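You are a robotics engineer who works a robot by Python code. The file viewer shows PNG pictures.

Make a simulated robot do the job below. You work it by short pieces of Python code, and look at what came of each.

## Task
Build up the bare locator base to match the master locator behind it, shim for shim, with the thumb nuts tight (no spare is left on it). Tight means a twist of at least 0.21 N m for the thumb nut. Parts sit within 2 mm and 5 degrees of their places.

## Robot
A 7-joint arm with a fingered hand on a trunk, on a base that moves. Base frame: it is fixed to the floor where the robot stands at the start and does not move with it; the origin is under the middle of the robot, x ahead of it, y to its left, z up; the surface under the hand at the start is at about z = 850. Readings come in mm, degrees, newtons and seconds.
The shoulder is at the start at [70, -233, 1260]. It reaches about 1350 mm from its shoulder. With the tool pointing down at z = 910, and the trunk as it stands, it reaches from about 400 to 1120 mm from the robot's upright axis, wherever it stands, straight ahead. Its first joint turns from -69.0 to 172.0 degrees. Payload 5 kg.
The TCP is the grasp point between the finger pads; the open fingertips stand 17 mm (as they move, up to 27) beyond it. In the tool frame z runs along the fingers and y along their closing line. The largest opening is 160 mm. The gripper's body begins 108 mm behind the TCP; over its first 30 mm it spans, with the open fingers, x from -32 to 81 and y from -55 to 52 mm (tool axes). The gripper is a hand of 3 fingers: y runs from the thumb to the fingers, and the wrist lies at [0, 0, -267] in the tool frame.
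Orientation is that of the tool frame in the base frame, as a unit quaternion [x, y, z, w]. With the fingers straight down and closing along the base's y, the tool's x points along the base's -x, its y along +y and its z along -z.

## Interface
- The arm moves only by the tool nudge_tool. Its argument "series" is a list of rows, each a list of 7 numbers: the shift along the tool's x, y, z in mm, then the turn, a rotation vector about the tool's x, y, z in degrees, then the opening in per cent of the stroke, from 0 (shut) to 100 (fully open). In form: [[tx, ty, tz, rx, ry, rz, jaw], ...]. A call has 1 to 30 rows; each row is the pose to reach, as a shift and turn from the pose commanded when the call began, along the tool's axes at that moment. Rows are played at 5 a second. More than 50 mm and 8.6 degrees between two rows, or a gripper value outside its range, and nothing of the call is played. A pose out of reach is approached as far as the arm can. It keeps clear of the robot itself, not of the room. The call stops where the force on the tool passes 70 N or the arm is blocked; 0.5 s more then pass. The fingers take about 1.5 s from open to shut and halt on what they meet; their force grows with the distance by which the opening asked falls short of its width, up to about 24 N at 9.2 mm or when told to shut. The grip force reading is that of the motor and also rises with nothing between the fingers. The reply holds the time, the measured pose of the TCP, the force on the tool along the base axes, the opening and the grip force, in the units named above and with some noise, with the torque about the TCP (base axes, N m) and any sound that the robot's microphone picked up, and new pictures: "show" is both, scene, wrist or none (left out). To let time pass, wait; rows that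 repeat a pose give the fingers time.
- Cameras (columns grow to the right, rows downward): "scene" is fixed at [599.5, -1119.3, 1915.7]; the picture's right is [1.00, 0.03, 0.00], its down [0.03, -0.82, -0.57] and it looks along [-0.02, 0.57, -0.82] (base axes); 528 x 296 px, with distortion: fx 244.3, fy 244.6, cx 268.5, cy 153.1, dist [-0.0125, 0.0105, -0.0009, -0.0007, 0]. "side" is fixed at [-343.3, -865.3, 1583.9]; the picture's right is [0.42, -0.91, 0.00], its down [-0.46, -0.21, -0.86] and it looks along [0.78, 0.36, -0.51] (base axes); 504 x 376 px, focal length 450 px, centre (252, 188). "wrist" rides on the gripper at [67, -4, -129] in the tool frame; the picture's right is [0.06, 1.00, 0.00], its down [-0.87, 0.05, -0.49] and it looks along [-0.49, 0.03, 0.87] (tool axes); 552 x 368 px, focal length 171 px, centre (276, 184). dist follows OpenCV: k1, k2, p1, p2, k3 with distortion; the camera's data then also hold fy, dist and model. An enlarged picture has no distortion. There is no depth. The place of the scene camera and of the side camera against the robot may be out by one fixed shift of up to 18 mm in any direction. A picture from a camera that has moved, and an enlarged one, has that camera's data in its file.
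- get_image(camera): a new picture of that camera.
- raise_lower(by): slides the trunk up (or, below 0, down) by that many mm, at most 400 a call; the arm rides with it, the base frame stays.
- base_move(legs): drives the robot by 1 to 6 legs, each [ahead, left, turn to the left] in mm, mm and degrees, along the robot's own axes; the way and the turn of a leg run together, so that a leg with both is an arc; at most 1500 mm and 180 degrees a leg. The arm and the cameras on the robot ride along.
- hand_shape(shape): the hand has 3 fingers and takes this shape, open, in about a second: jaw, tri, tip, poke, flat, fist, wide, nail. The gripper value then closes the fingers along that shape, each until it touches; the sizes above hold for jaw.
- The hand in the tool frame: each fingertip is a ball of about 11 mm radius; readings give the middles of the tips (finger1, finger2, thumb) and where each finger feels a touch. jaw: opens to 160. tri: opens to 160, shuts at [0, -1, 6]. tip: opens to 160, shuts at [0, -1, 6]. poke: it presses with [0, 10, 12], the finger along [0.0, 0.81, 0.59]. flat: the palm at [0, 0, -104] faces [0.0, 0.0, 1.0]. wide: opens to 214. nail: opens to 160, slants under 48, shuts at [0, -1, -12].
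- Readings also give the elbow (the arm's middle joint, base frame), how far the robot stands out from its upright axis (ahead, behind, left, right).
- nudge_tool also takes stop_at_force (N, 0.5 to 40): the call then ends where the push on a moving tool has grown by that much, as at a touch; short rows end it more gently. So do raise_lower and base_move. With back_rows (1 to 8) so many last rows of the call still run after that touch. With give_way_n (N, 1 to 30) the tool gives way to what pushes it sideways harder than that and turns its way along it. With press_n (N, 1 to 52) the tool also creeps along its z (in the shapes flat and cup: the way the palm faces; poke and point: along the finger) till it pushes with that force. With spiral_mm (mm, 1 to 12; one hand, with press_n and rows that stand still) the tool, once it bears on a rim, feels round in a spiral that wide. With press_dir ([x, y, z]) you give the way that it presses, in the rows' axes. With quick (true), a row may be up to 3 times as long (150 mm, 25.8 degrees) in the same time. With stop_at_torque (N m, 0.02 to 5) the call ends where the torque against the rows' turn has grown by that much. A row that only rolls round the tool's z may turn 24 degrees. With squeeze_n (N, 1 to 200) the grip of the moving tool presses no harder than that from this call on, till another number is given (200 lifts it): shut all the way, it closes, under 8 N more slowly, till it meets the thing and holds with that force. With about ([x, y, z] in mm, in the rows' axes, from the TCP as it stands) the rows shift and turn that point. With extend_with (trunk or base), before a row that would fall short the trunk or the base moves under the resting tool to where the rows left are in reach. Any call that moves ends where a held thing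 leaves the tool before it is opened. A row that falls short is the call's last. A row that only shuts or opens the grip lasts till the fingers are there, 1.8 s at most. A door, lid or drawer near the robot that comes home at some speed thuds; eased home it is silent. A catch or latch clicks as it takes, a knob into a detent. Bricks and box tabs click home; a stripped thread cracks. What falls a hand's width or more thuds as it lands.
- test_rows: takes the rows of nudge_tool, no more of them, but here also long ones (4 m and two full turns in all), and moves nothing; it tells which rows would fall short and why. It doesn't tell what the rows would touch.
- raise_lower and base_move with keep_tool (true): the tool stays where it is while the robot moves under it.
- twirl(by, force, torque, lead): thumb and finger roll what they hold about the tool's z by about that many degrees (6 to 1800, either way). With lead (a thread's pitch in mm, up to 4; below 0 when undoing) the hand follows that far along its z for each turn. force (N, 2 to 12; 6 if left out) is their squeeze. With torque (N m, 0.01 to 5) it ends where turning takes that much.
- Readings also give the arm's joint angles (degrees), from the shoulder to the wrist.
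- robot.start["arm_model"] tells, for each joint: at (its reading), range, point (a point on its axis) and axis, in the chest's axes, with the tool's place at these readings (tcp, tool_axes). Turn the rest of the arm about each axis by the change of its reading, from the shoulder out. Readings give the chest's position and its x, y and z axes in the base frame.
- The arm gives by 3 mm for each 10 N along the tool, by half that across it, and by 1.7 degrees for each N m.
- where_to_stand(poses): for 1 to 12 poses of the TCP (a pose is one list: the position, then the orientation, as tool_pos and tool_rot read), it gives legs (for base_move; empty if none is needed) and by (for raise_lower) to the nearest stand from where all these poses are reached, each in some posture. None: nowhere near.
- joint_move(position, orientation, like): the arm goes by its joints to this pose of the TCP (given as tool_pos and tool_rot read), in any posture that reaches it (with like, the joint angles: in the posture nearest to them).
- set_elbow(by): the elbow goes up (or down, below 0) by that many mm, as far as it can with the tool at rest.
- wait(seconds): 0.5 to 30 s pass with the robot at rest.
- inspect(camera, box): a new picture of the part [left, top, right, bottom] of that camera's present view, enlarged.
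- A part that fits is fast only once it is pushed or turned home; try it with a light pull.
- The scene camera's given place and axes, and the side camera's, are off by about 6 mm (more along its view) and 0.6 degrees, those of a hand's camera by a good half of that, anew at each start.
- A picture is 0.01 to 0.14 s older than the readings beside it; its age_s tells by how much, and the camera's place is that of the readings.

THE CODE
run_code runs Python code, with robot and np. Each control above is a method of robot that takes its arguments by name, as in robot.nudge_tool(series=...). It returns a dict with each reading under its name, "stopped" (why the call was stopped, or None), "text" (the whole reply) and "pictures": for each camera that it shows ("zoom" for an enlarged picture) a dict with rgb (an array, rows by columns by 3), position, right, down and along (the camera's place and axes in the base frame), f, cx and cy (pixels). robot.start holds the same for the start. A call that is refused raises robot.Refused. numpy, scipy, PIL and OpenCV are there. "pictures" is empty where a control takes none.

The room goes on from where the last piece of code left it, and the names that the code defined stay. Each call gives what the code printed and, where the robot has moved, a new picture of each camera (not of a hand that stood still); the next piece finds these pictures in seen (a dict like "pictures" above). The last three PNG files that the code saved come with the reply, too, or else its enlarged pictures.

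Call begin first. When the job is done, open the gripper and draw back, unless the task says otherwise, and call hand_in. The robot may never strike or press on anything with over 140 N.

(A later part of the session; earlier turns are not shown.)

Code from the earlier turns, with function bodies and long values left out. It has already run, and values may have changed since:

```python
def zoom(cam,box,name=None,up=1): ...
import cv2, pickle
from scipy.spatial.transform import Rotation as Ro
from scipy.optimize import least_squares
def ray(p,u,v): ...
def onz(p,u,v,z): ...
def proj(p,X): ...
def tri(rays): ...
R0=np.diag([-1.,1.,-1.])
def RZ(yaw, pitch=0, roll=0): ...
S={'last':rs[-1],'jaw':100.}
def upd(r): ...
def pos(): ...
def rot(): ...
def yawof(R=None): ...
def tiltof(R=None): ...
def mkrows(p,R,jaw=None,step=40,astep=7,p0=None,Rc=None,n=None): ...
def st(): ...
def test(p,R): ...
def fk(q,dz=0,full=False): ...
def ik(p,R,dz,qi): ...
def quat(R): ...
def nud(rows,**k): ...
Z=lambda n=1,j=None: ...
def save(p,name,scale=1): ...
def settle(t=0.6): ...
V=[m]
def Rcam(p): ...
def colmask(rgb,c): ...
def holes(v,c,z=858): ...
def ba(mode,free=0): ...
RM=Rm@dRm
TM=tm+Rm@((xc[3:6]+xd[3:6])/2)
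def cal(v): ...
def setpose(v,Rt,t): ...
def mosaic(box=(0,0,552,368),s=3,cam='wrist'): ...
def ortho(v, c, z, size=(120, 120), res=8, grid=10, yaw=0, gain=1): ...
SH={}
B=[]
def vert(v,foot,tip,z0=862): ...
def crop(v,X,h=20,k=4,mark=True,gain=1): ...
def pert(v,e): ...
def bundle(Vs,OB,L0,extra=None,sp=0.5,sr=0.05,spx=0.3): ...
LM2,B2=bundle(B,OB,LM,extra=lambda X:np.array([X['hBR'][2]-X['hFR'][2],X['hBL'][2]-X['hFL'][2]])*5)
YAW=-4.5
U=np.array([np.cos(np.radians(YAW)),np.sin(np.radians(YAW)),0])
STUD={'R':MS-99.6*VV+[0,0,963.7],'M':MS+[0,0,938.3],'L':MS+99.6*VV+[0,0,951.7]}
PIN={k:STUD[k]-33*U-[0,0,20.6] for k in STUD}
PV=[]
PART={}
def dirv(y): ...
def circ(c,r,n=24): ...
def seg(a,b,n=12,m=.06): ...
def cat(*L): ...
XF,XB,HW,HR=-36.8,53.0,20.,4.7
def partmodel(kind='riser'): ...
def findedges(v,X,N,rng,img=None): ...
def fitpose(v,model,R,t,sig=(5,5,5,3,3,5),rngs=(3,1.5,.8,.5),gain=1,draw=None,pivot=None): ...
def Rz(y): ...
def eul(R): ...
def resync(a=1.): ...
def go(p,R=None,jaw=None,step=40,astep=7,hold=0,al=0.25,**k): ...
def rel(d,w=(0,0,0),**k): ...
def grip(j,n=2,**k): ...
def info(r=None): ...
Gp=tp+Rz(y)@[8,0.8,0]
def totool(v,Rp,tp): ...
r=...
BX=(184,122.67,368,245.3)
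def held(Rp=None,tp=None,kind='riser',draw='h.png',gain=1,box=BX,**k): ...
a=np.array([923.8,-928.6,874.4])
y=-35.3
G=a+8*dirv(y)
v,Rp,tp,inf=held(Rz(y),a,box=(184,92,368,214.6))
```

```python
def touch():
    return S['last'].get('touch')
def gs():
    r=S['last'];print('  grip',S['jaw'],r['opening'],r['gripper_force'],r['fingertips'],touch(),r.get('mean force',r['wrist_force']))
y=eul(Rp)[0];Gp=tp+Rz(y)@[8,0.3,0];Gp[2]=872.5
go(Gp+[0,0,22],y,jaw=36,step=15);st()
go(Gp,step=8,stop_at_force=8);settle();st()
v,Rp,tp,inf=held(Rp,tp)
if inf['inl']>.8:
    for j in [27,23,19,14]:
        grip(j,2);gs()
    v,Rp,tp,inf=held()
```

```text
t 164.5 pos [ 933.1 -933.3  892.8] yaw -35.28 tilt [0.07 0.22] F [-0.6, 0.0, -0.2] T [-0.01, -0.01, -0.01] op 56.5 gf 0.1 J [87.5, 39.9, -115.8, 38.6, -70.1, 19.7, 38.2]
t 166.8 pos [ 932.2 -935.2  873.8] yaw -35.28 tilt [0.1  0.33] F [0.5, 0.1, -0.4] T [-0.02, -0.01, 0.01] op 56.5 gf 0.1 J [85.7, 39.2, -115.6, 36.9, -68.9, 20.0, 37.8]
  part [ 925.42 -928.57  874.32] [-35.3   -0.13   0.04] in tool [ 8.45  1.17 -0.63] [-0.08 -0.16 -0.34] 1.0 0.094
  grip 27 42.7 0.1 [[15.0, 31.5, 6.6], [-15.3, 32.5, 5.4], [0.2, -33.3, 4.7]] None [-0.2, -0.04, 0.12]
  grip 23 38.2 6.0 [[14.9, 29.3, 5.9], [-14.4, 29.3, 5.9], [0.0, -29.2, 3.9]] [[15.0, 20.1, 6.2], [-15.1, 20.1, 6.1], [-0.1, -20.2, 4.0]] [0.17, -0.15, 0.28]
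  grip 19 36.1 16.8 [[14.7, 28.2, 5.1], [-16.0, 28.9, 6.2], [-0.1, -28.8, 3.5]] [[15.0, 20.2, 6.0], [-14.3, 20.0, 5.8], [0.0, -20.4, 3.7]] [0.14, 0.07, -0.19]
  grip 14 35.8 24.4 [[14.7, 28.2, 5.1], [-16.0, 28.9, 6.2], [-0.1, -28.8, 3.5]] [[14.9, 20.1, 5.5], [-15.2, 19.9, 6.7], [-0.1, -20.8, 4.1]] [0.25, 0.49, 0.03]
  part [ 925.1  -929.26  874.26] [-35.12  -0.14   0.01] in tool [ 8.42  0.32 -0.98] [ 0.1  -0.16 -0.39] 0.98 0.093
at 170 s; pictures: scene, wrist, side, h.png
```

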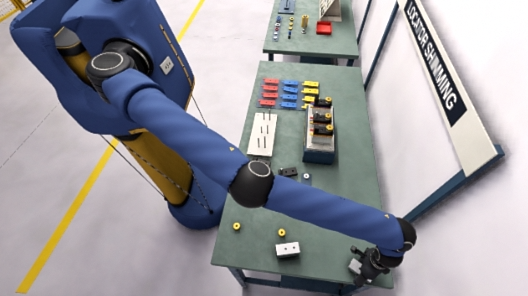

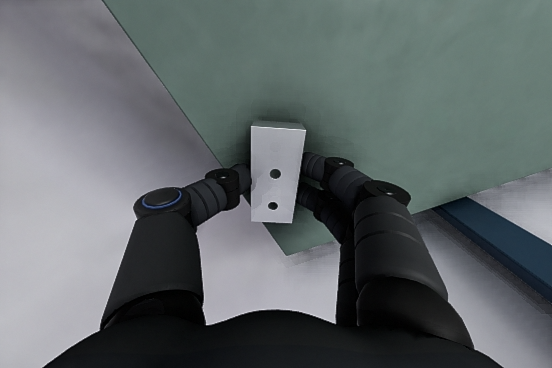

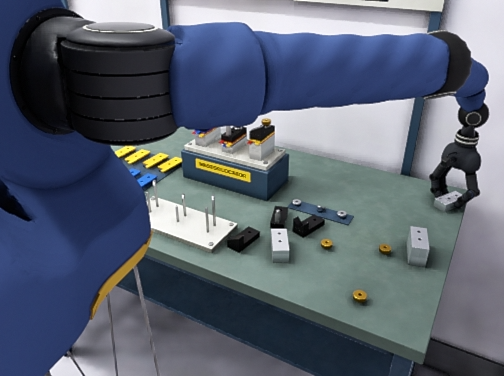

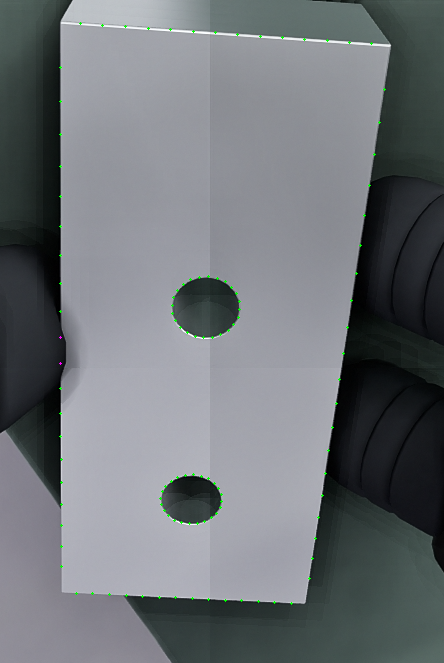

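```python
rel([0,0,20],step=7);gs()
go([900,-900,960],step=25)
go([650,-600,1020],YAW,step=30);st();gs()
r=upd(robot.base_move(legs=[[-35,200,0]],keep_tool=True));st();print(r['robot x, y, heading']);resync()
r=upd(robot.raise_lower(by=40,keep_tool=True));resync()
go([540,-450,1020],YAW,step=30)
go([510,-254,1010],YAW,step=30);settle();st();gs()
v,Rp,tp,inf=held()
w=mosaic((0,0,552,245));save(w,'a.png')
```

```text
grip 14 35.8 24.5 [[14.7, 28.2, 5.1], [-16.0, 28.9, 6.2], [-0.1, -28.8, 3.5]] [[14.6, 19.8, 5.2], [-15.9, 20.0, 6.4], [-0.3, -20.1, 4.4]] [0.1, 1.2, -1.9]
t 176.6 pos [ 648.8 -597.6 1018.8] yaw -4.36 tilt [-0.35 -0.22] F [1.1, -0.2, -3.0] T [-0.01, -0.01, -0.02] op 35.7 gf 24.3 J [106.6, 53.3, -118.2, 117.9, -72.8, 1.8, 67.1]
  grip 14 35.7 24.3 [[14.7, 28.2, 5.1], [-16.0, 28.9, 6.2], [-0.1, -28.8, 3.5]] [[14.6, 20.4, 5.7], [-14.9, 20.0, 5.6], [0.7, -20.6, 4.0]] [1.1, -0.2, -3.0]
t 181.3 pos [ 650.9 -593.  1020.2] yaw -4.47 tilt [-0.01 -0.34] F [0.0, -0.5, -3.2] T [-0.02, 0.02, 0.01] op 35.7 gf 24.4 J [110.5, 65.2, -122.6, 104.3, -74.6, 4.3, 42.1]
[-44.2, -63.0, 0.3]
t 187.1 pos [ 509.2 -254.5 1012.2] yaw -4.24 tilt [0.   0.11] F [-0.7, -0.2, -2.9] T [0.0, -0.01, -0.01] op 35.7 gf 23.7 J [101.6, 41.8, -117.7, 131.3, -69.4, -6.7, 91.0]
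  grip 14 35.7 23.7 [[14.7, 28.2, 5.1], [-16.0, 28.9, 6.2], [-0.4, -28.2, 3.8]] [[15.2, 20.0, 6.0], [-14.8, 20.0, 5.3], [0.0, -20.2, 4.3]] [0.02, 0.05, -2.25]
  part [ 500.59 -253.24 1012.76] [-4.23 -0.07 -0.94] in tool [ 8.03  0.7  -0.72] [ 0.14 -0.03 -1.03] 0.97 0.075
at 187 s; pictures: scene, wrist, side, h.png, a.png
```

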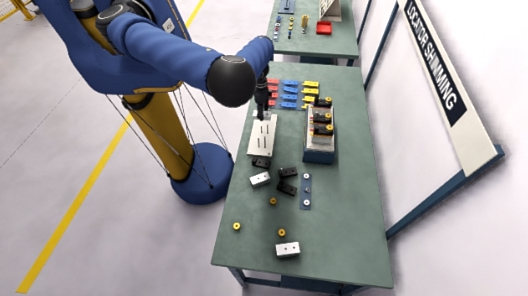

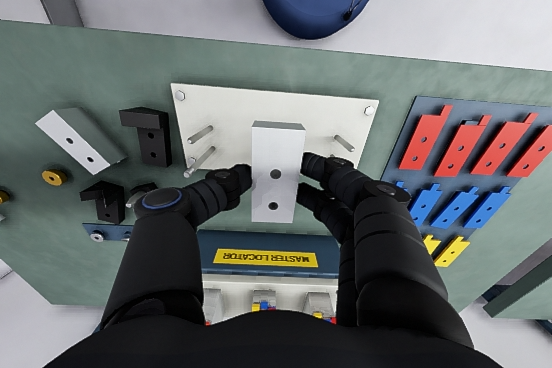

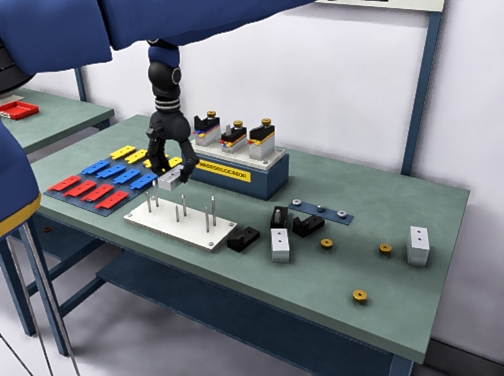

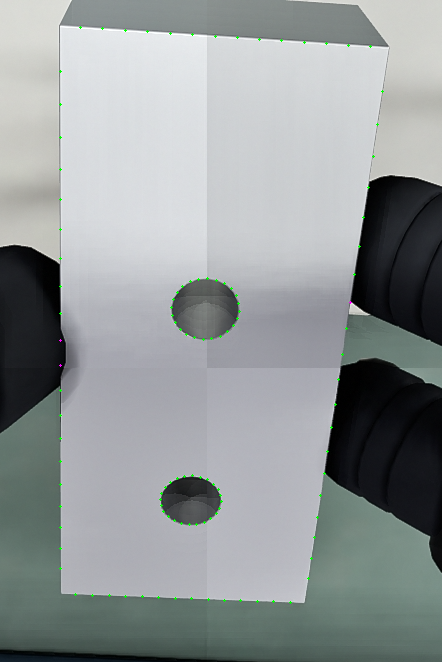

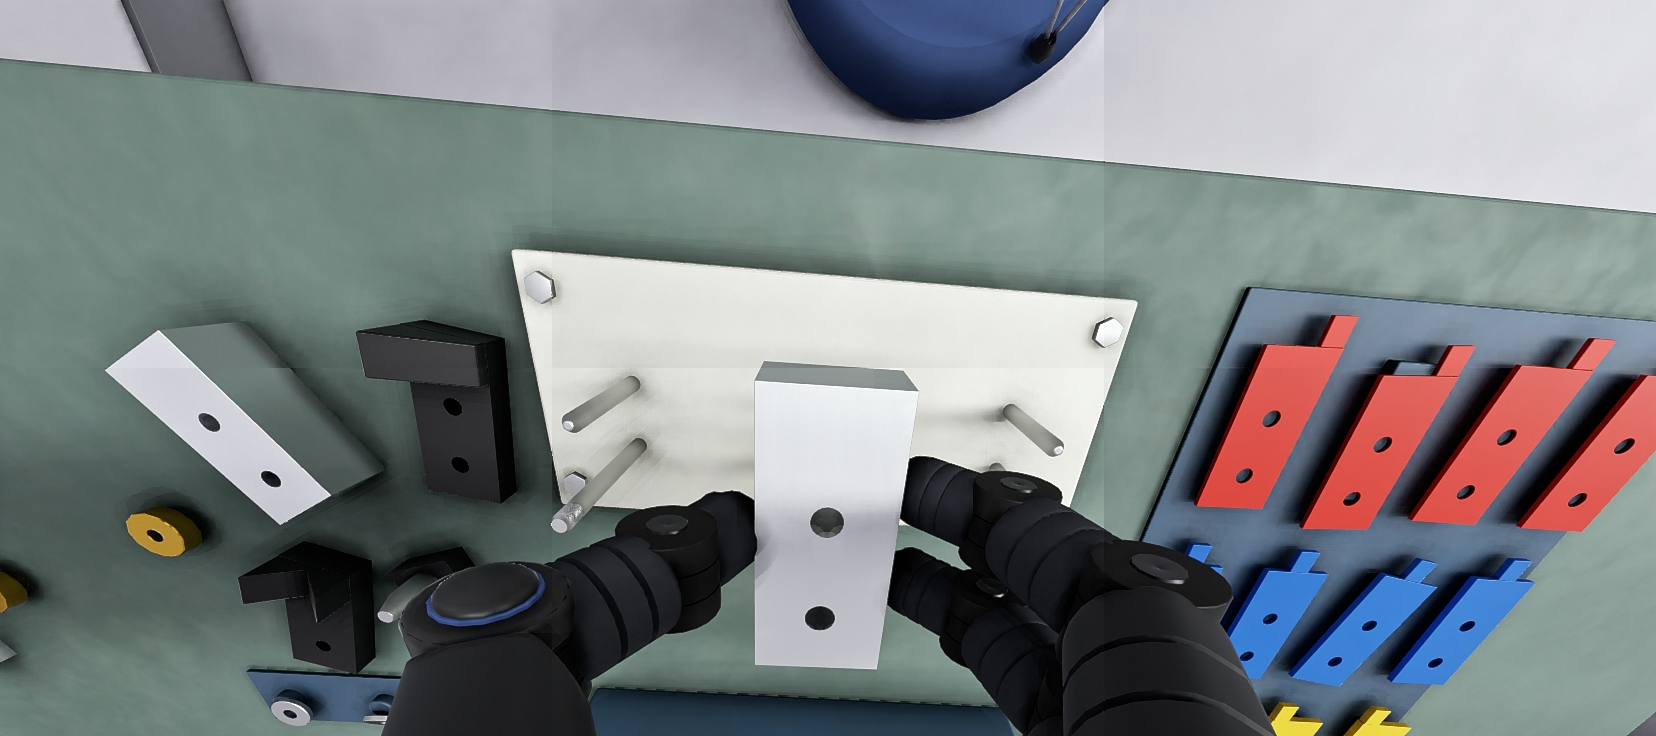

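```python
HX=['hFR','hFL','hBL','hBR']
save(np.vstack([np.hstack([ortho(v,LM2[k],LM2[k][2],size=(36,36),res=8,yaw=YAW,grid=5) for k in HX]) for v in (B2[0],B2[3],w)]),'a.png')
for k in HX: print(k,Rz(YAW).T@(LM2[k]-PIN['M']*[1,1,0]))
for uv in [(513,250),(1137,300)]:
    print(Rz(YAW).T@(onz(w,*uv,865)-PIN['M']*[1,1,0]))
```

```text
hFR [ -41.74 -137.5   869.44]
hFL [-41.73 137.35 869.7 ]
hBL [ 57.35 137.33 869.72]
hBR [  57.41 -137.39  869.44]
[ -56.46 -148.72  865.  ]
[-57.43 146.88 865.  ]
at 187 s; pictures: a.png
```

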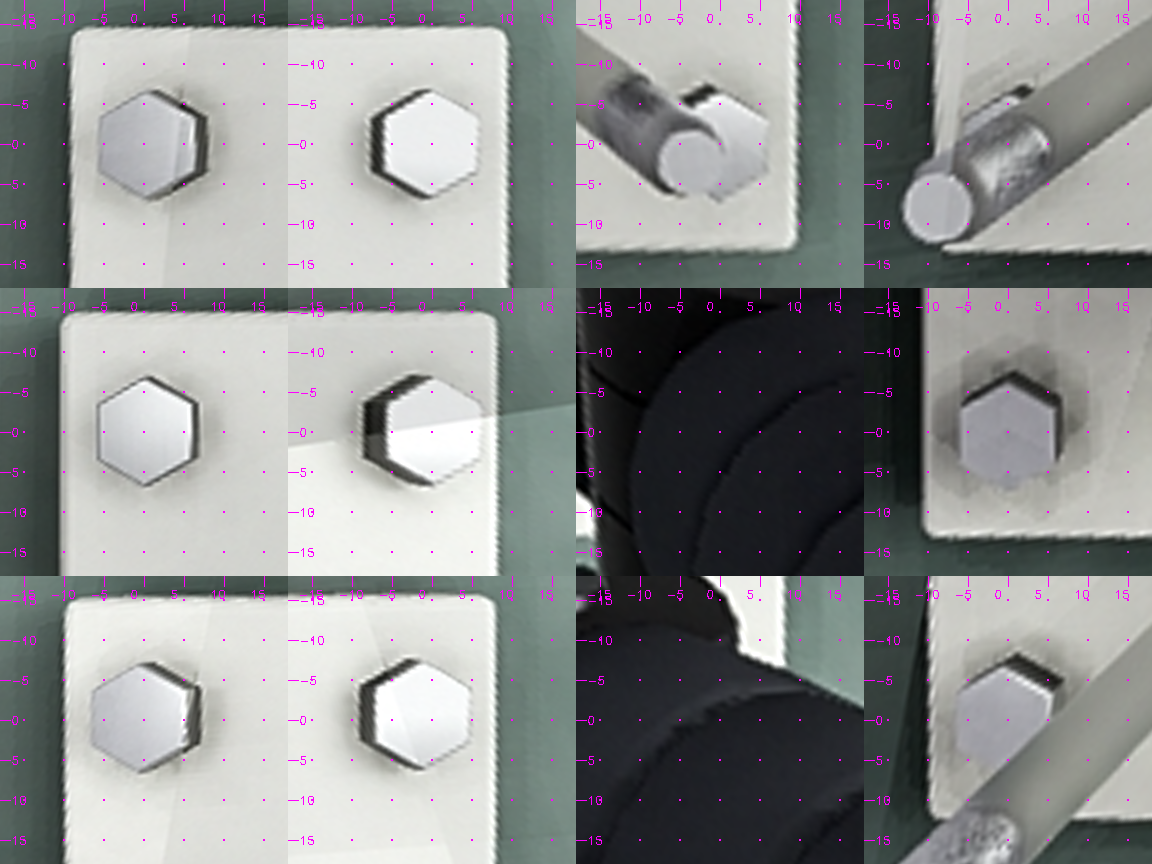

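```python
def hexm(c,r=6.75,n=5):
    P=[np.array(c)+r*np.array([np.cos(a),np.sin(a),0]) for a in np.radians(np.arange(7)*60)]
    return cat(*[seg(P[i],P[i+1],n,.2) for i in range(6)])
PO=PIN['M']*[1,1,0];PR=Rz(YAW)
PLM=cat(*[hexm((x,yy,869.5)) for x in(-41.7,57.4) for yy in(-137.4,137.4)])
def locate(v,model=None,draw=None,verb=True):
    model=PLM if model is None else model
    R,t,inf=fitpose(v,model,PR,PO,sig=(1,1,1,.05,.05,.05),rngs=(1.3,.8,.5),pivot=v['position'],draw=draw)
    # plate seen at (R,t): move the camera so that it is at (PR,PO)
    A=PR@R.T;w=setpose(v,A@v['Rt'],PO+A@(v['t']-t))
    if verb: print('  loc',w['t']-v['t'],'vs tool',w['t']-v['tp'],inf['ok'].sum(),inf['rms'])
    w['nin']=inf['ok'].sum();w['inf']=inf
    return w
B3=[locate(b) for b in B+[w,PV[0]]]
for b in B3: print([np.median(b['inf']['e'][i*30:i*30+30]).round(2) for i in range(4)],[b['inf']['ok'][i*30:i*30+30].sum() for i in range(4)])
save(np.vstack([np.hstack([ortho(b,X,X[2],size=(12,12),res=14,yaw=YAW,grid=2)[:, :] for X in [STUD['R'],STUD['M'],STUD['L'],PIN['R'],PIN['M'],PIN['L']]]) for b in B3]),'a.png')
```

```text
loc [ 0.36 -0.2  -0.69] vs tool [ 0.35 -0.2  -0.52] 56 0.111
  loc [0.29 0.25 0.79] vs tool [ 0.28  0.32 -0.  ] 61 0.114
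  loc [ 0.    0.44 -0.84] vs tool [-0.14  0.77 -0.02] 62 0.104
  loc [-0.63 -0.3  -0.45] vs tool [-0.93 -0.44 -0.6 ] 59 0.092
  loc [0.31 0.47 0.64] vs tool [-0.34  0.42  0.48] 61 0.123
  loc [ 0.08  1.71 -0.6 ] vs tool [ 0.13  1.94 -0.04] 75 0.107
[np.float64(-0.13), np.float64(0.03), np.float64(-0.03), np.float64(-0.23)] [np.int64(16), np.int64(19), np.int64(8), np.int64(13)]
[np.float64(-0.11), np.float64(0.1), np.float64(0.02), np.float64(-0.05)] [np.int64(18), np.int64(19), np.int64(7), np.int64(17)]
[np.float64(-0.36), np.float64(0.15), np.float64(-0.02), np.float64(-0.11)] [np.int64(13), np.int64(17), np.int64(9), np.int64(23)]
[np.float64(0.19), np.float64(0.05), np.float64(-0.01), np.float64(-0.32)] [np.int64(15), np.int64(21), np.int64(23), np.int64(0)]
[np.float64(-0.2), np.float64(0.1), np.float64(-0.0), np.float64(1.17)] [np.int64(14), np.int64(25), np.int64(19), np.int64(3)]
[np.float64(0.04), np.float64(-0.09), np.float64(-0.0), np.float64(-0.06)] [np.int64(20), np.int64(15), np.int64(17), np.int64(23)]
at 187 s; pictures: a.png
```

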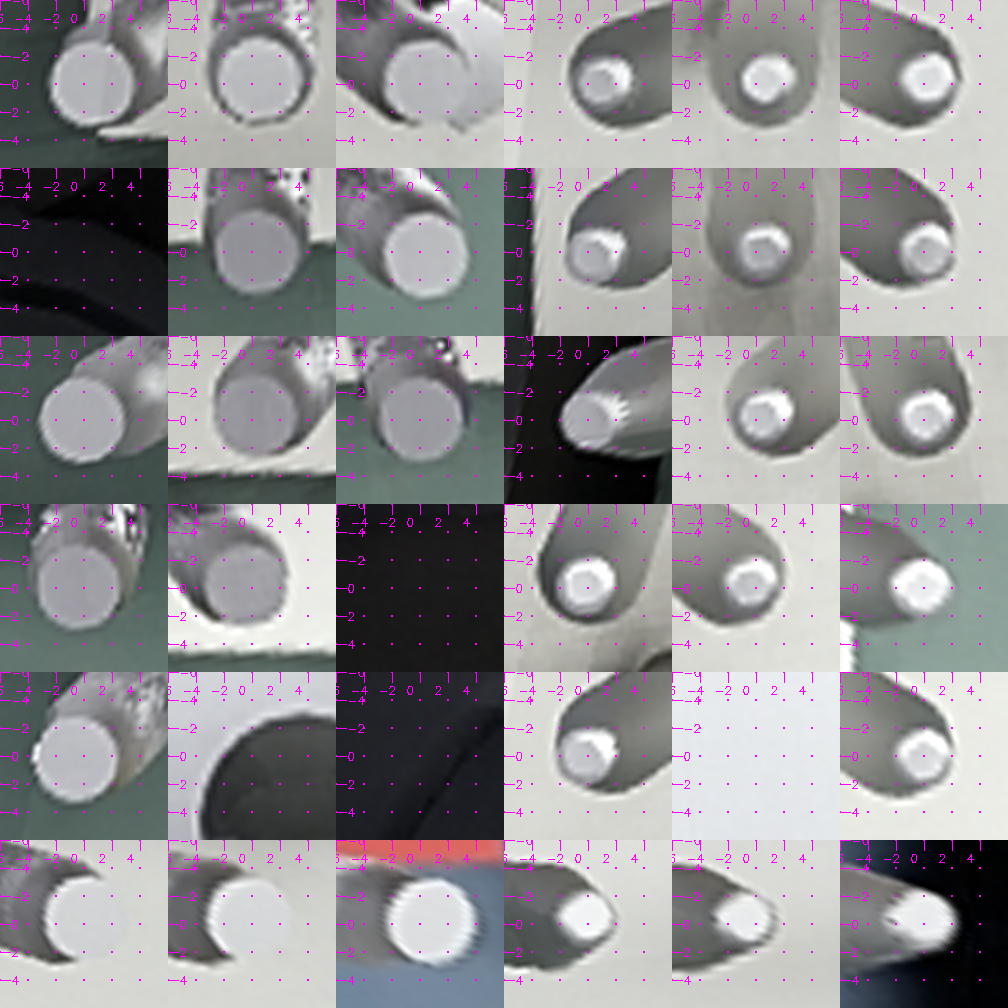

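```python
BASE={'f':171.,'cx':276.,'cy':184.}
def nowcam():
    R=rot()@RM;return dict(BASE,position=pos()+rot()@TM,right=R[:,0],down=R[:,1],along=R[:,2])
def tile(u,s=6):
    w,h=552/s,368/s
    x0=float(np.clip(u[0]-w/2,0,552-w));y0=float(np.clip(u[1]-h/2,0,368-h))
    p=dict(robot.inspect(camera='wrist',box=[x0,y0,min(x0+w,552.),min(y0+h,368.)])['pictures']['zoom'])
    p['tp']=pos();p['tR']=rot();p['cam']='wrist';return cal(p)
def cover(groups,mg=6,s=6):
    # groups: list of (X,N) in the world; returns list of (tile, group index, point indices)
    c=nowcam();w,h=552/s,368/s;out=[];tiles=[]
    for gi,(X,N) in enumerate(groups):
        u=proj(c,X);left=(u[:,0]>3)&(u[:,0]<549)&(u[:,1]>3)&(u[:,1]<365)
        def inside(t):
            q=proj(t,X);m=mg*s*.8;return (q[:,0]>m)&(q[:,0]<552-m)&(q[:,1]>m)&(q[:,1]<368-m)
        for t in tiles:
            k=inside(t)&left
            if k.sum()==left.sum() and k.any(): out.append((t,gi,np.where(k)[0]));left&=~k
        for it in range(6):
            if not left.any(): break
            q=u[left];lo=q.min(0);hi=np.minimum(q.max(0),lo+[w-2*mg,h-2*mg]);t=tile((lo+hi)/2,s);tiles.append(t)
            k=inside(t)&left
            if not k.any(): break
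            out.append((t,gi,np.where(k)[0]));left&=~k
    return out
def fitmulti(cv,models,R,t,sig=(5,5,5,3,3,5),rngs=(3,1.5,.8,.5),gain=1,draw=None,pivot=None,thr=.25):
    x=np.zeros(6);pv=t if pivot is None else pivot
    imgs=[255*(c[0]['rgb'].astype(np.float32)/255)**(1/gain) for c in cv]
    XS=[models[g][0][k] for _,g,k in cv];NS=[models[g][1][k] for _,g,k in cv]
    def PP(x):
        dR=Ro.from_rotvec(x[3:],degrees=True).as_matrix();return dR@R,pv+dR@(t-pv)+x[:3]
    def err(x):
        Rr,tt=PP(x);return np.concatenate([((proj(c[0],X@Rr.T+tt)-E[0])*E[1]).sum(1)/E[2] for c,X,E in zip(cv,XS,ED)])
    def loss(z):
        m=np.arange(len(z))<len(z)-6
        return np.where(m,[np.log1p(z),1/(1+z),-1/(1+z)**2],[z,np.ones_like(z),0*z])
    for rng in rngs:
        Rr,tt=PP(x);ED=[findedges(c[0],X@Rr.T+tt,N@Rr.T,rng,im) for c,X,N,im in zip(cv,XS,NS,imgs)];ok=np.concatenate([E[3] for E in ED])
        x=least_squares(lambda x:np.r_[err(x)[ok]/max(.12,rng*.12),x/np.array(sig)],x,loss=loss).x
    e=err(x);inl=ok&(np.abs(e)<thr);Rr,tt=PP(x);G=np.concatenate([[g]*len(k) for _,g,k in cv])
    if draw:
        o=0;ims={}
        for c,X,im in zip(cv,XS,imgs):
            im=ims.setdefault(id(c[0]),np.clip(im,0,255).astype(np.uint8).copy())
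            for a,g in zip(proj(c[0],X@Rr.T+tt),inl[o:o+len(X)]): cv2.circle(im,(int(a[0]),int(a[1])),1,(0,255,0) if g else (255,0,255),-1)
            o+=len(X)
        S[draw]=list(ims.values())
    return Rr,tt,dict(inl=inl.mean().round(2),rms=np.sqrt(np.mean(e[inl]**2)).round(3),e=e,x=x,ok=inl,G=G,ED=ED)
def sheet(ims,name,n=3,scale=1):
    ims=list(ims)
    while len(ims)%n and len(ims)>n: ims.append(np.zeros_like(ims[0]))
    save(np.vstack([np.hstack(ims[i:i+n]) for i in range(0,len(ims),n)]),name,scale)
def toP(X): return PR.T@(X-PO)
LMK={'hFR':hexm((-41.7,-137.4,869.5)),'hFL':hexm((-41.7,137.4,869.5)),'hBR':hexm((57.4,-137.4,869.5)),'hBL':hexm((57.4,137.4,869.5))}
for k in 'RML': LMK[k+'s']=circ(toP(STUD[k]),2.95,16)
def locate(keys,verb=True):
    ms=[LMK[k] for k in keys];cv=cover([(X@PR.T+PO,N) for X,N in ms]);v=cv[0][0]
    R,t,inf=fitmulti(cv,ms,PR,PO,sig=(1,1,1,.06,.06,.06),rngs=(1.5,.8,.5),pivot=v['position'],draw='loc')
    A=PR@R.T;Rt,tt=A@v['Rt'],PO+A@(v['t']-t)
    if verb: print('  loc',tt-v['t'],'vs tool',tt-v['tp'],inf['x'][3:],{k:(int(inf['ok'][inf['G']==i].sum()),float(np.median(inf['e'][inf['G']==i]).round(2))) for i,k in enumerate(keys) if (inf['G']==i).any()},inf['rms'])
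    return Rt,tt,inf,cv
Rt,tt,inf,cv=locate(['hFR','hFL','hBR','Rs']);sheet(S['loc'],'a.png',2,1.5)
```

```text
loc [0.22 0.97 0.37] vs tool [-0.43  0.93  0.22] [ 0.05 -0.    0.1 ] {'hFR': (17, -0.13), 'hFL': (19, 0.14), 'hBR': (24, 0.04), 'Rs': (16, -0.02)} 0.117
at 187 s; pictures: a.png
```

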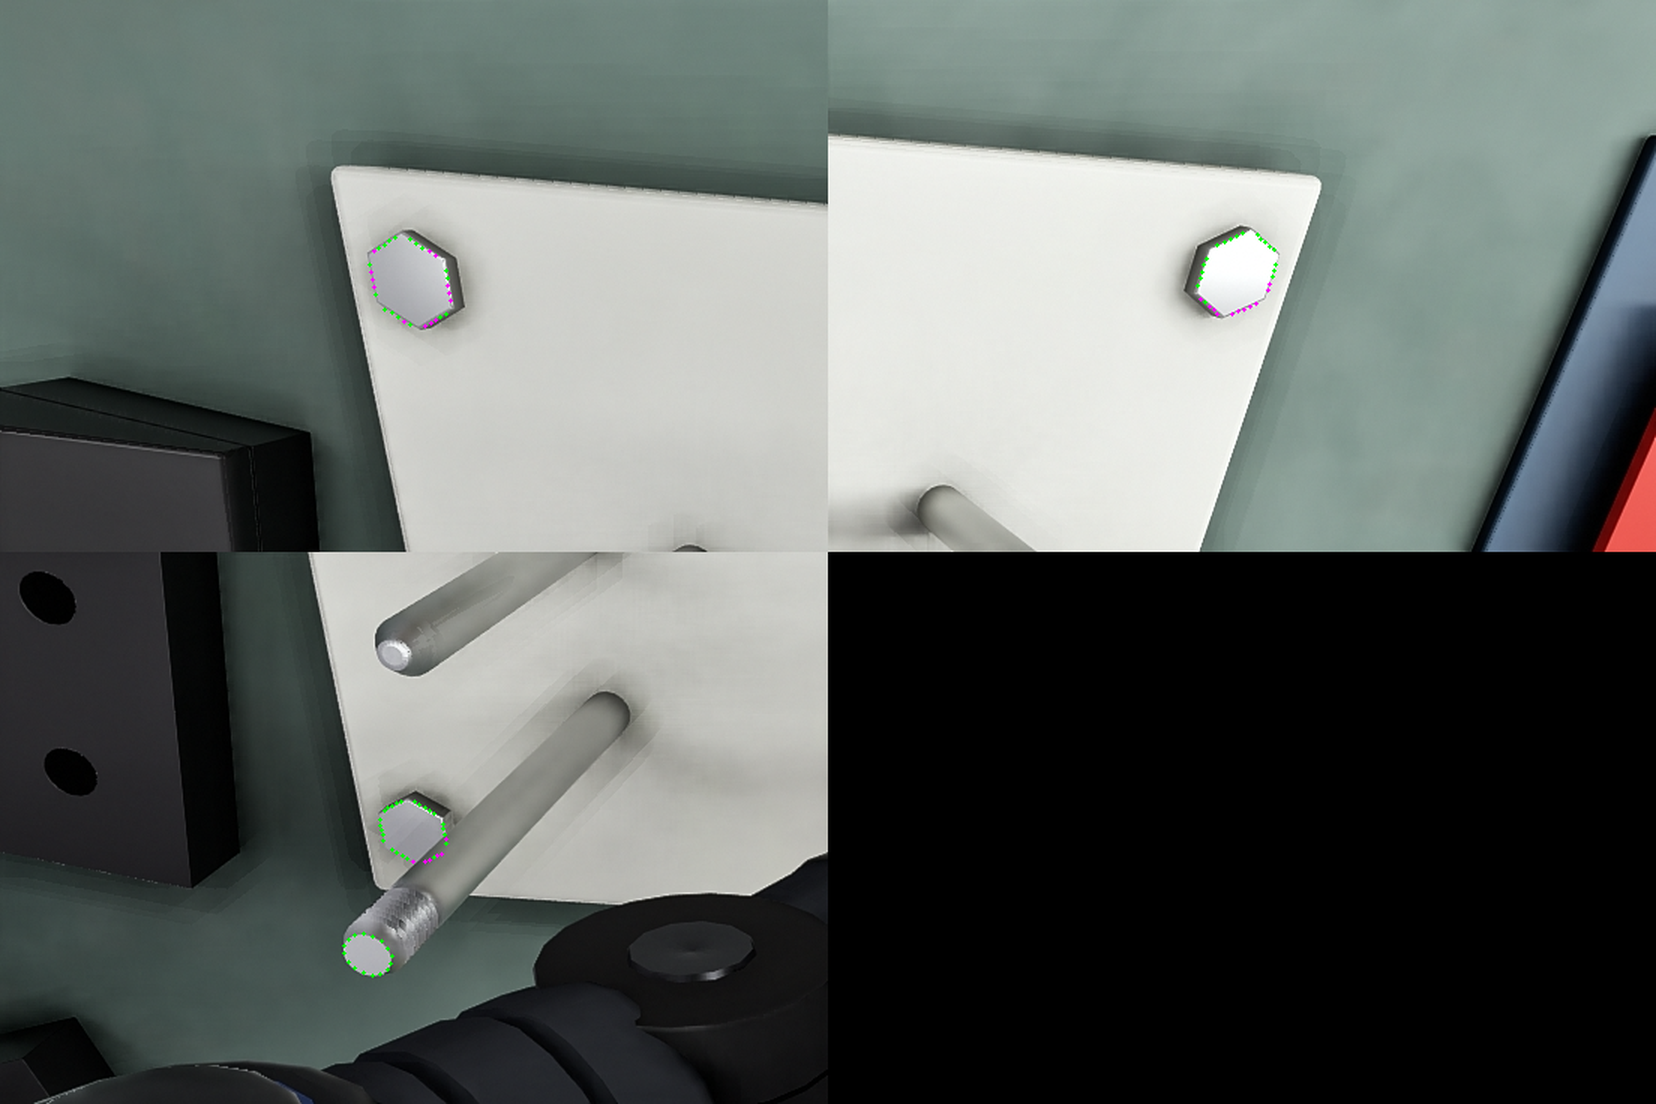

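```python
def outl(xf=-57.2,hy=148.6,z=864.5):
    return {'eR':cat(seg((xf,-hy,z),(0,-hy,z),14,.1),seg((xf,-95,z),(xf,-hy,z),12,.1)),'eL':cat(seg((0,hy,z),(xf,hy,z),14,.1),seg((xf,hy,z),(xf,95,z),12,.1))}
O=outl()
for b in B3[:5]+[setpose(w,Rt,tt)]:
    o=[]
    for k in O:
        X,N=O[k];X=X@PR.T+PO;q,n,sc,ok,_=findedges(b,X,N@PR.T,2.5);e=((q-proj(b,X))*n).sum(1)/sc
        o+=[np.median(e[:14]),np.median(e[14:])]
    print(np.array(o))
```

```text
[ 0.04 -0.56  0.68 -0.46]
[ 0.48 -0.61  0.79 -0.52]
[ 0.5  -0.31  0.54 -0.39]
[ 0.51 -0.4   0.93 -0.59]
[ 0.84 -0.2   0.85 -0.52]
[ 0.7  -0.14  0.7  -0.4 ]
at 187 s; pictures: none, as the robot has not moved
```

```python
LMK.update(outl(-56.75,149.28))
def pgroups(kind):
    L=[circ((0,0,0),HR),circ((33,0,0),HR+.05),seg((XB,-HW,0),(XB,HW,0),14),cat(seg((16,-HW,0),(XB,-HW,0),10),seg((XB,HW,0),(16,HW,0),10))]
    if kind=='loc': L.append(cat(seg((-10,-HW,0),(16,-HW,0),6),seg((16,HW,0),(-10,HW,0),6)))
    else: L.append(cat(seg((XF,-HW,0),(-12,-HW,0),8),seg((-12,HW,0),(XF,HW,0),8)))
    if kind=='riser': L.append(seg((XF,HW,0),(XF,-HW,0),14))
    return L
def held(Rp=None,tp=None,kind=None,verb=True,**k):
    kind=kind or S.get('kind','riser');S['kind']=kind
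    if Rp is None: Rp=rot()@S['hR'];tp=pos()+rot()@S['ht']
    ms=pgroups(kind);Xa=cat(*ms)
    cv=cover([(Xa[0]@Rp.T+tp,None)],s=5);v=cv[0][0]
    Rp,tp,inf=fitmulti(cv,[Xa],Rp,tp,draw='held',gain=2.2 if kind=='loc' else 1,**k)
    S['hR']=v['Rt'].T@Rp;S['ht']=v['Rt'].T@(tp-v['t'])
    if verb: print('  part',tp,eul(Rp),'in tool',*totool(v,Rp,tp),inf['inl'],inf['rms'])
    return v,Rp,tp,inf
KEYS={'M':['hFR','hFL','eR','eL','Rs'],'R':['hFR','hFL','eR','eL'],'L':['hFR','hFL','eR','eL']}
def errs(stn,th,Rt,tt):
    Rp=Rt@S['hR'];tp=tt+Rt@S['ht']
    es=PR.T@(tp+Rp@[33,0,-th]-STUD[stn]);ep=PR.T@(tp+Rp@[0,0,-th]-PIN[stn]);a=eul(PR.T@Rp)
    return es,ep,a
def want(stn,th,gap):
    Rt=PR@S['hR'].T;tp=STUD[stn]-33*U+[0,0,gap+th]
    return tp-Rt@S['ht'],Rt
def meas(stn,th,part=True,verb=False):
    if part: held(verb=verb)
    Rt,tt,inf,cv=locate(KEYS[stn],verb=verb);es,ep,a=errs(stn,th,Rt,tt)
    print('  stud err',es,'pin err',ep,'ang',a,'| loc',tt-pos(),int(inf['ok'].sum()),'F',S['last'].get('mean force',S['last']['wrist_force']))
    return Rt,tt,es,ep,a
def align(stn,th,gap=4,n=6,tol=.45,atol=.45):
    for i in range(n):
        Rt,tt,es,ep,a=meas(stn,th,part=(i==0))
        if np.hypot(*es[:2])<tol and np.abs(a).max()<atol and abs(es[2]-gap)<2: return True
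        p,R=want(stn,th,gap);g=1 if np.linalg.norm(p-tt)>2.5 else .7
        w=Ro.from_matrix(R@Rt.T).as_rotvec(degrees=True)
        rel(g*(p-tt),w*(1 if np.linalg.norm(w)>.8 else .7),step=10);settle(.5)
    Rt,tt,es,ep,a=meas(stn,th,part=False);return False
held()
p,R=want('M',24,8);go(p,R,step=15);settle();st()
print(align('M',24));sheet(S['loc']+S['held'],'a.png')
```

```text
part [ 500.63 -253.23 1012.65] [-4.2  -0.11 -0.89] in tool [ 7.99  0.7  -0.61] [ 0.17 -0.07 -0.98] 0.96 0.09
t 188.8 pos [ 507.8 -255.3  970.9] yaw -4.93 tilt [-0.18  1.15] F [-0.3, 0.3, -1.9] T [0.01, 0.02, 0.04] op 35.7 gf 23.5 J [96.7, 42.2, -118.9, 128.8, -66.6, -11.0, 88.2]
  stud err [-0.93 -0.41  9.15] pin err [-0.93 -0.3  29.87] ang [-0.19  0.21  0.24] | loc [0.01 0.09 0.03] 91 F [0.03, -0.15, -2.35]
  stud err [0.76 0.04 3.52] pin err [ 0.76 -0.02 24.12] ang [0.11 0.   0.  ] | loc [ 0.55 -0.72  1.22] 98 F [0.11, 0.22, -2.07]
  stud err [ 0.74 -0.01  3.55] pin err [ 0.74 -0.07 24.15] ang [ 0.11 -0.   -0.01] | loc [ 0.62 -0.67  1.25] 97 F [-0.24, 0.14, -2.61]
  stud err [-0.38  0.45  4.55] pin err [-0.38  0.38 25.11] ang [ 0.13 -0.06  0.04] | loc [ 0.61 -0.65  0.92] 96 F [-0.19, 0.14, -2.29]
  stud err [-0.27  0.54  3.52] pin err [-0.27  0.46 24.09] ang [ 0.13 -0.05 -0.02] | loc [-0.36 -0.05  1.69] 91 F [-0.1, -0.14, -2.57]
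  stud err [-0.18 -0.07  4.39] pin err [-0.18  0.13 25.02] ang [-0.36  0.04  0.13] | loc [-0.98 -0.31  0.31] 88 F [-0.04, -0.13, -2.43]
True
at 194 s; pictures: scene, wrist, side, a.png
```

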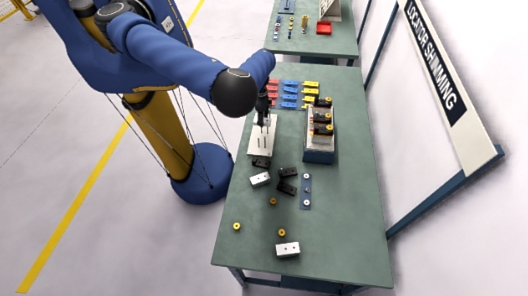

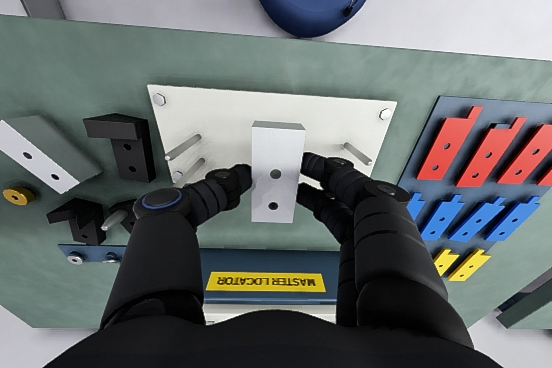

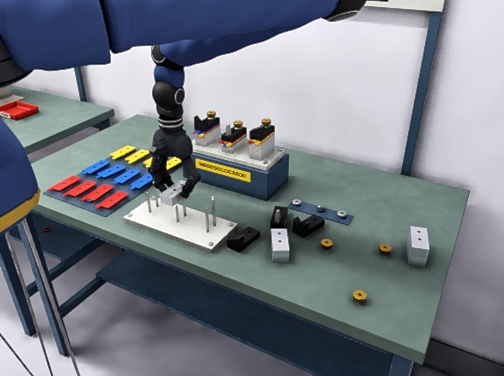

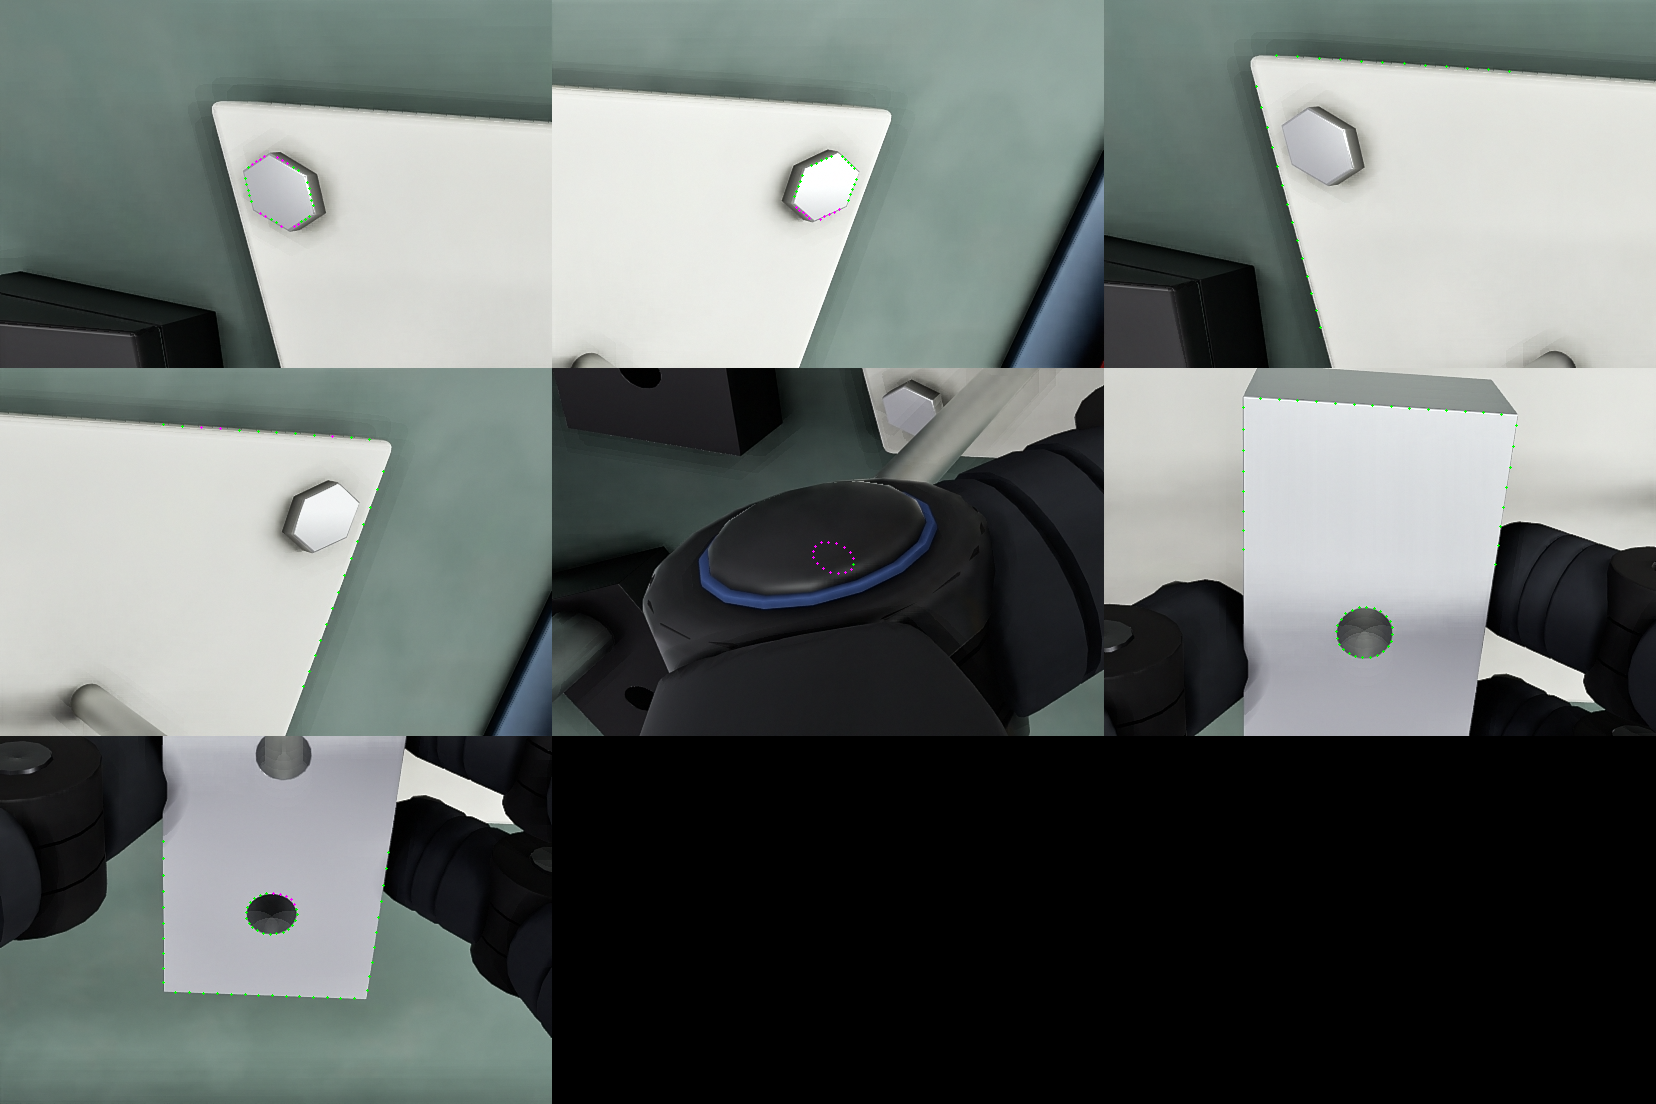

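```python
KEYS['M']=['eR','eL','hFR','hFL'];KEYS['R']=KEYS['L']=KEYS['M']
def down(d,f=5,step=2,**k):
    r=rel([0,0,-d],step=step,stop_at_force=f,**k);return r
r=down(12);settle(.5);meas('M',24);print(S['last']['wrist_torque'])
if not r['stopped']:
    r=down(20);settle(.5);meas('M',24);print(S['last']['wrist_torque'])
sheet(S['held'],'a.png')
```

```text
stud err [ 0.38 -0.24 -8.66] pin err [ 0.39 -0.04 11.95] ang [-0.34  0.01  0.08] | loc [ 0.45 -0.91  0.68] 93 F [0.35, 0.1, -2.07]
[-0.02, 0.01, -0.02]
  stud err [  0.46  -0.7  -28.15] pin err [ 0.46 -0.55 -7.44] ang [-0.26  0.2  -0.03] | loc [-0.   -0.6   1.38] 94 F [0.1, 0.08, -2.55]
[0.02, -0.02, 0.0]
at 199 s; pictures: scene, wrist, side, a.png
```

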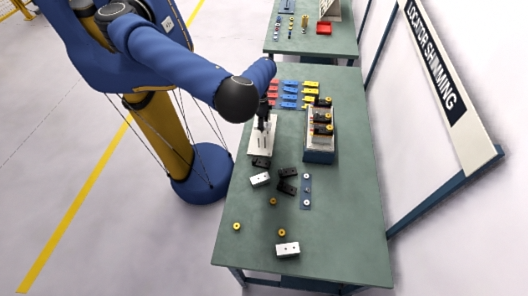

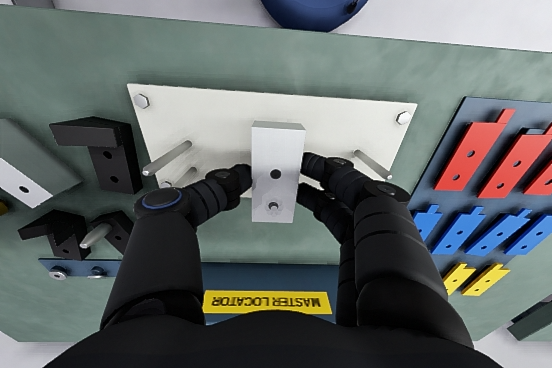

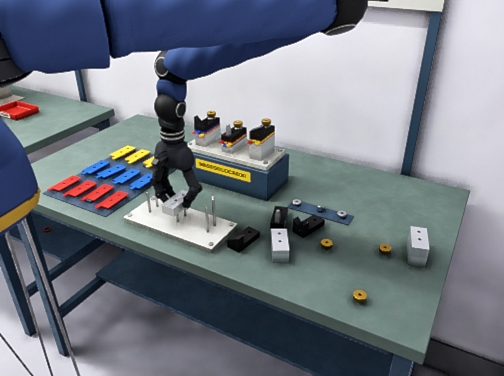

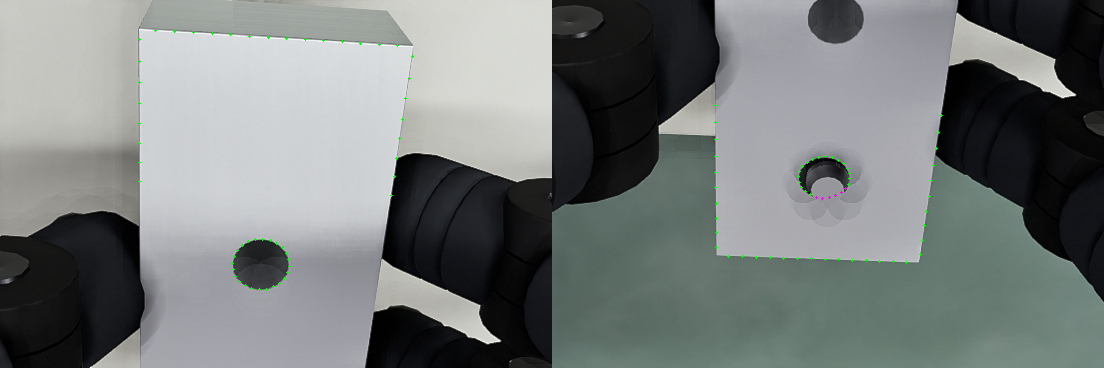

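```python
r=down(38,step=3);settle(.5);meas('M',24)
if not r['stopped']:
    r=down(12,f=4,step=1);settle(.5);Rt,tt,es,ep,a=meas('M',24);print('bottom',STUD['M'][2]+es[2])
zoom('side',[140,150,230,240],'a.png',2)
```

```text
stud err [  0.9   -0.69 -65.76] pin err [  0.9   -0.58 -45.01] ang [-0.19  0.26 -0.03] | loc [ 0.4  -0.91  1.25] 88 F [0.19, 0.67, -2.6]
  STOPPED: stopped in row 8: the force on the tool changed by as much as was asked; the commanded pose now lies on the row's line, as far along as the tool got
  stud err [ -0.1   -0.65 -71.56] pin err [ -0.1   -0.51 -51.  ] ang [-0.24 -0.07 -0.01] | loc [ 0.42 -1.02  0.97] 91 F [0.23, 0.82, -1.89]
bottom 866.7368579388536
at 205 s; pictures: scene, wrist, side, a.png
```

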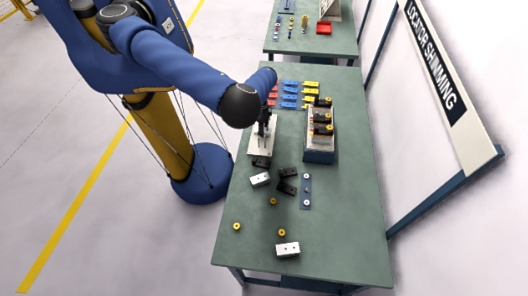

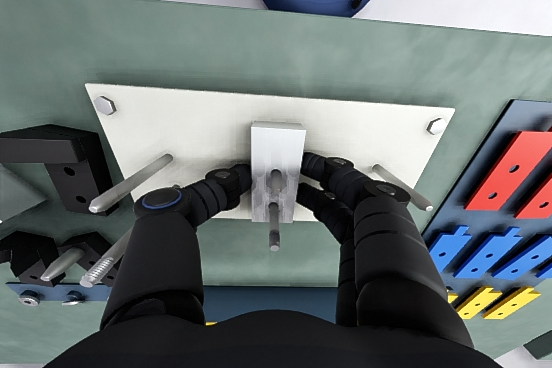

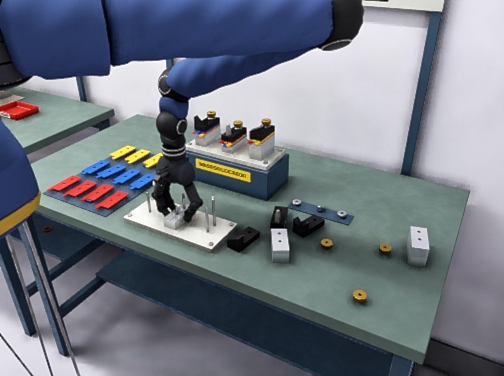

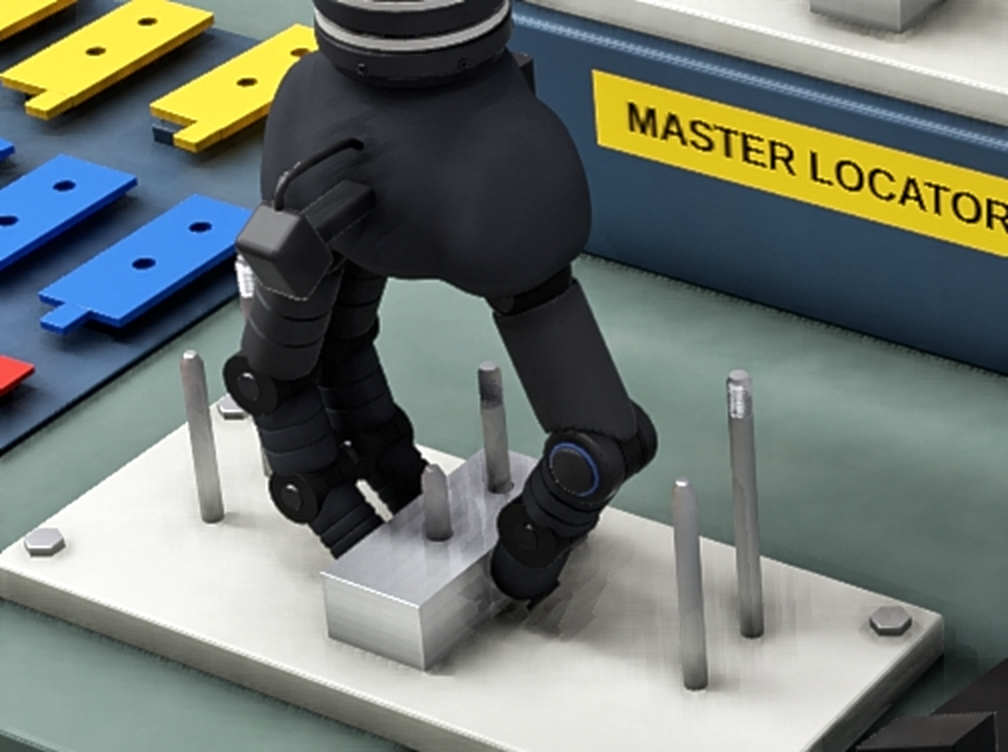

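```python
grip(22,1);grip(31,1);gs()
rel([0,0,25],step=8,stop_at_force=8);meas('M',24)
go([510,-254,1000],YAW,step=25)
def shimpose(k):
    b,f=SH[k];d=b-f;return f.copy(),np.degrees(np.arctan2(d[1],d[0]))
a,y=shimpose('b1');G=a+12*dirv(y)
go([G[0]-30,G[1],1000],y);go([G[0],G[1],915],y,step=25);settle();st()
v,Rp,tp,inf=held(Rz(y),a,'shim')
sheet(S['held'],'a.png')
zoom('side',[70,125,160,200],'b.png',2)
# tray corners from the calibration views
Vc=[cal(x) for x in V]
print(tri([ray(Vc[0],1152,102),ray(Vc[2],1516*3-3*1104,81*3),ray(Vc[11],(1494-1104)*3,(845-735)*3),ray(Vc[1],(975-552)*3,35*3)]))
```

```text
grip 31 49.4 0.1 [[14.9, 35.1, 6.4], [-14.7, 35.2, 6.3], [0.1, -36.9, 5.0]] None [0.21, 0.21, 1.08]
  stud err [  8.08   0.21 -56.35] pin err [  8.13   0.26 -37.54] ang [-0.09 -3.12 -1.17] | loc [ 0.05 -1.35  0.51] 91 F [0.2, -0.5, -0.6]
  off by [ 5.22 -1.03  0.3 ]
t 213.7 pos [657.6 -26.3 913.3] yaw -4.59 tilt [-0.11  0.  ] F [-0.4, 0.5, 0.8] T [-0.02, 0.0, 0.02] op 49.3 gf 0.2 J [90.9, 14.7, -115.0, 98.5, -65.6, -2.9, 88.0]
  part [643.89 -24.46 864.11] [-4.45 -0.14  0.1 ] in tool [13.63  1.1  49.54] [ 0.04 -0.27  0.18] 0.97 0.107
(array([470.45, 233.64, 841.92]), [np.float64(1.4425871019635124), np.float64(3.412222912948962), np.float64(1.3334031928572732), np.float64(1.1904204865179857)])
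at 214 s; pictures: scene, wrist, side, a.png, b.png
```

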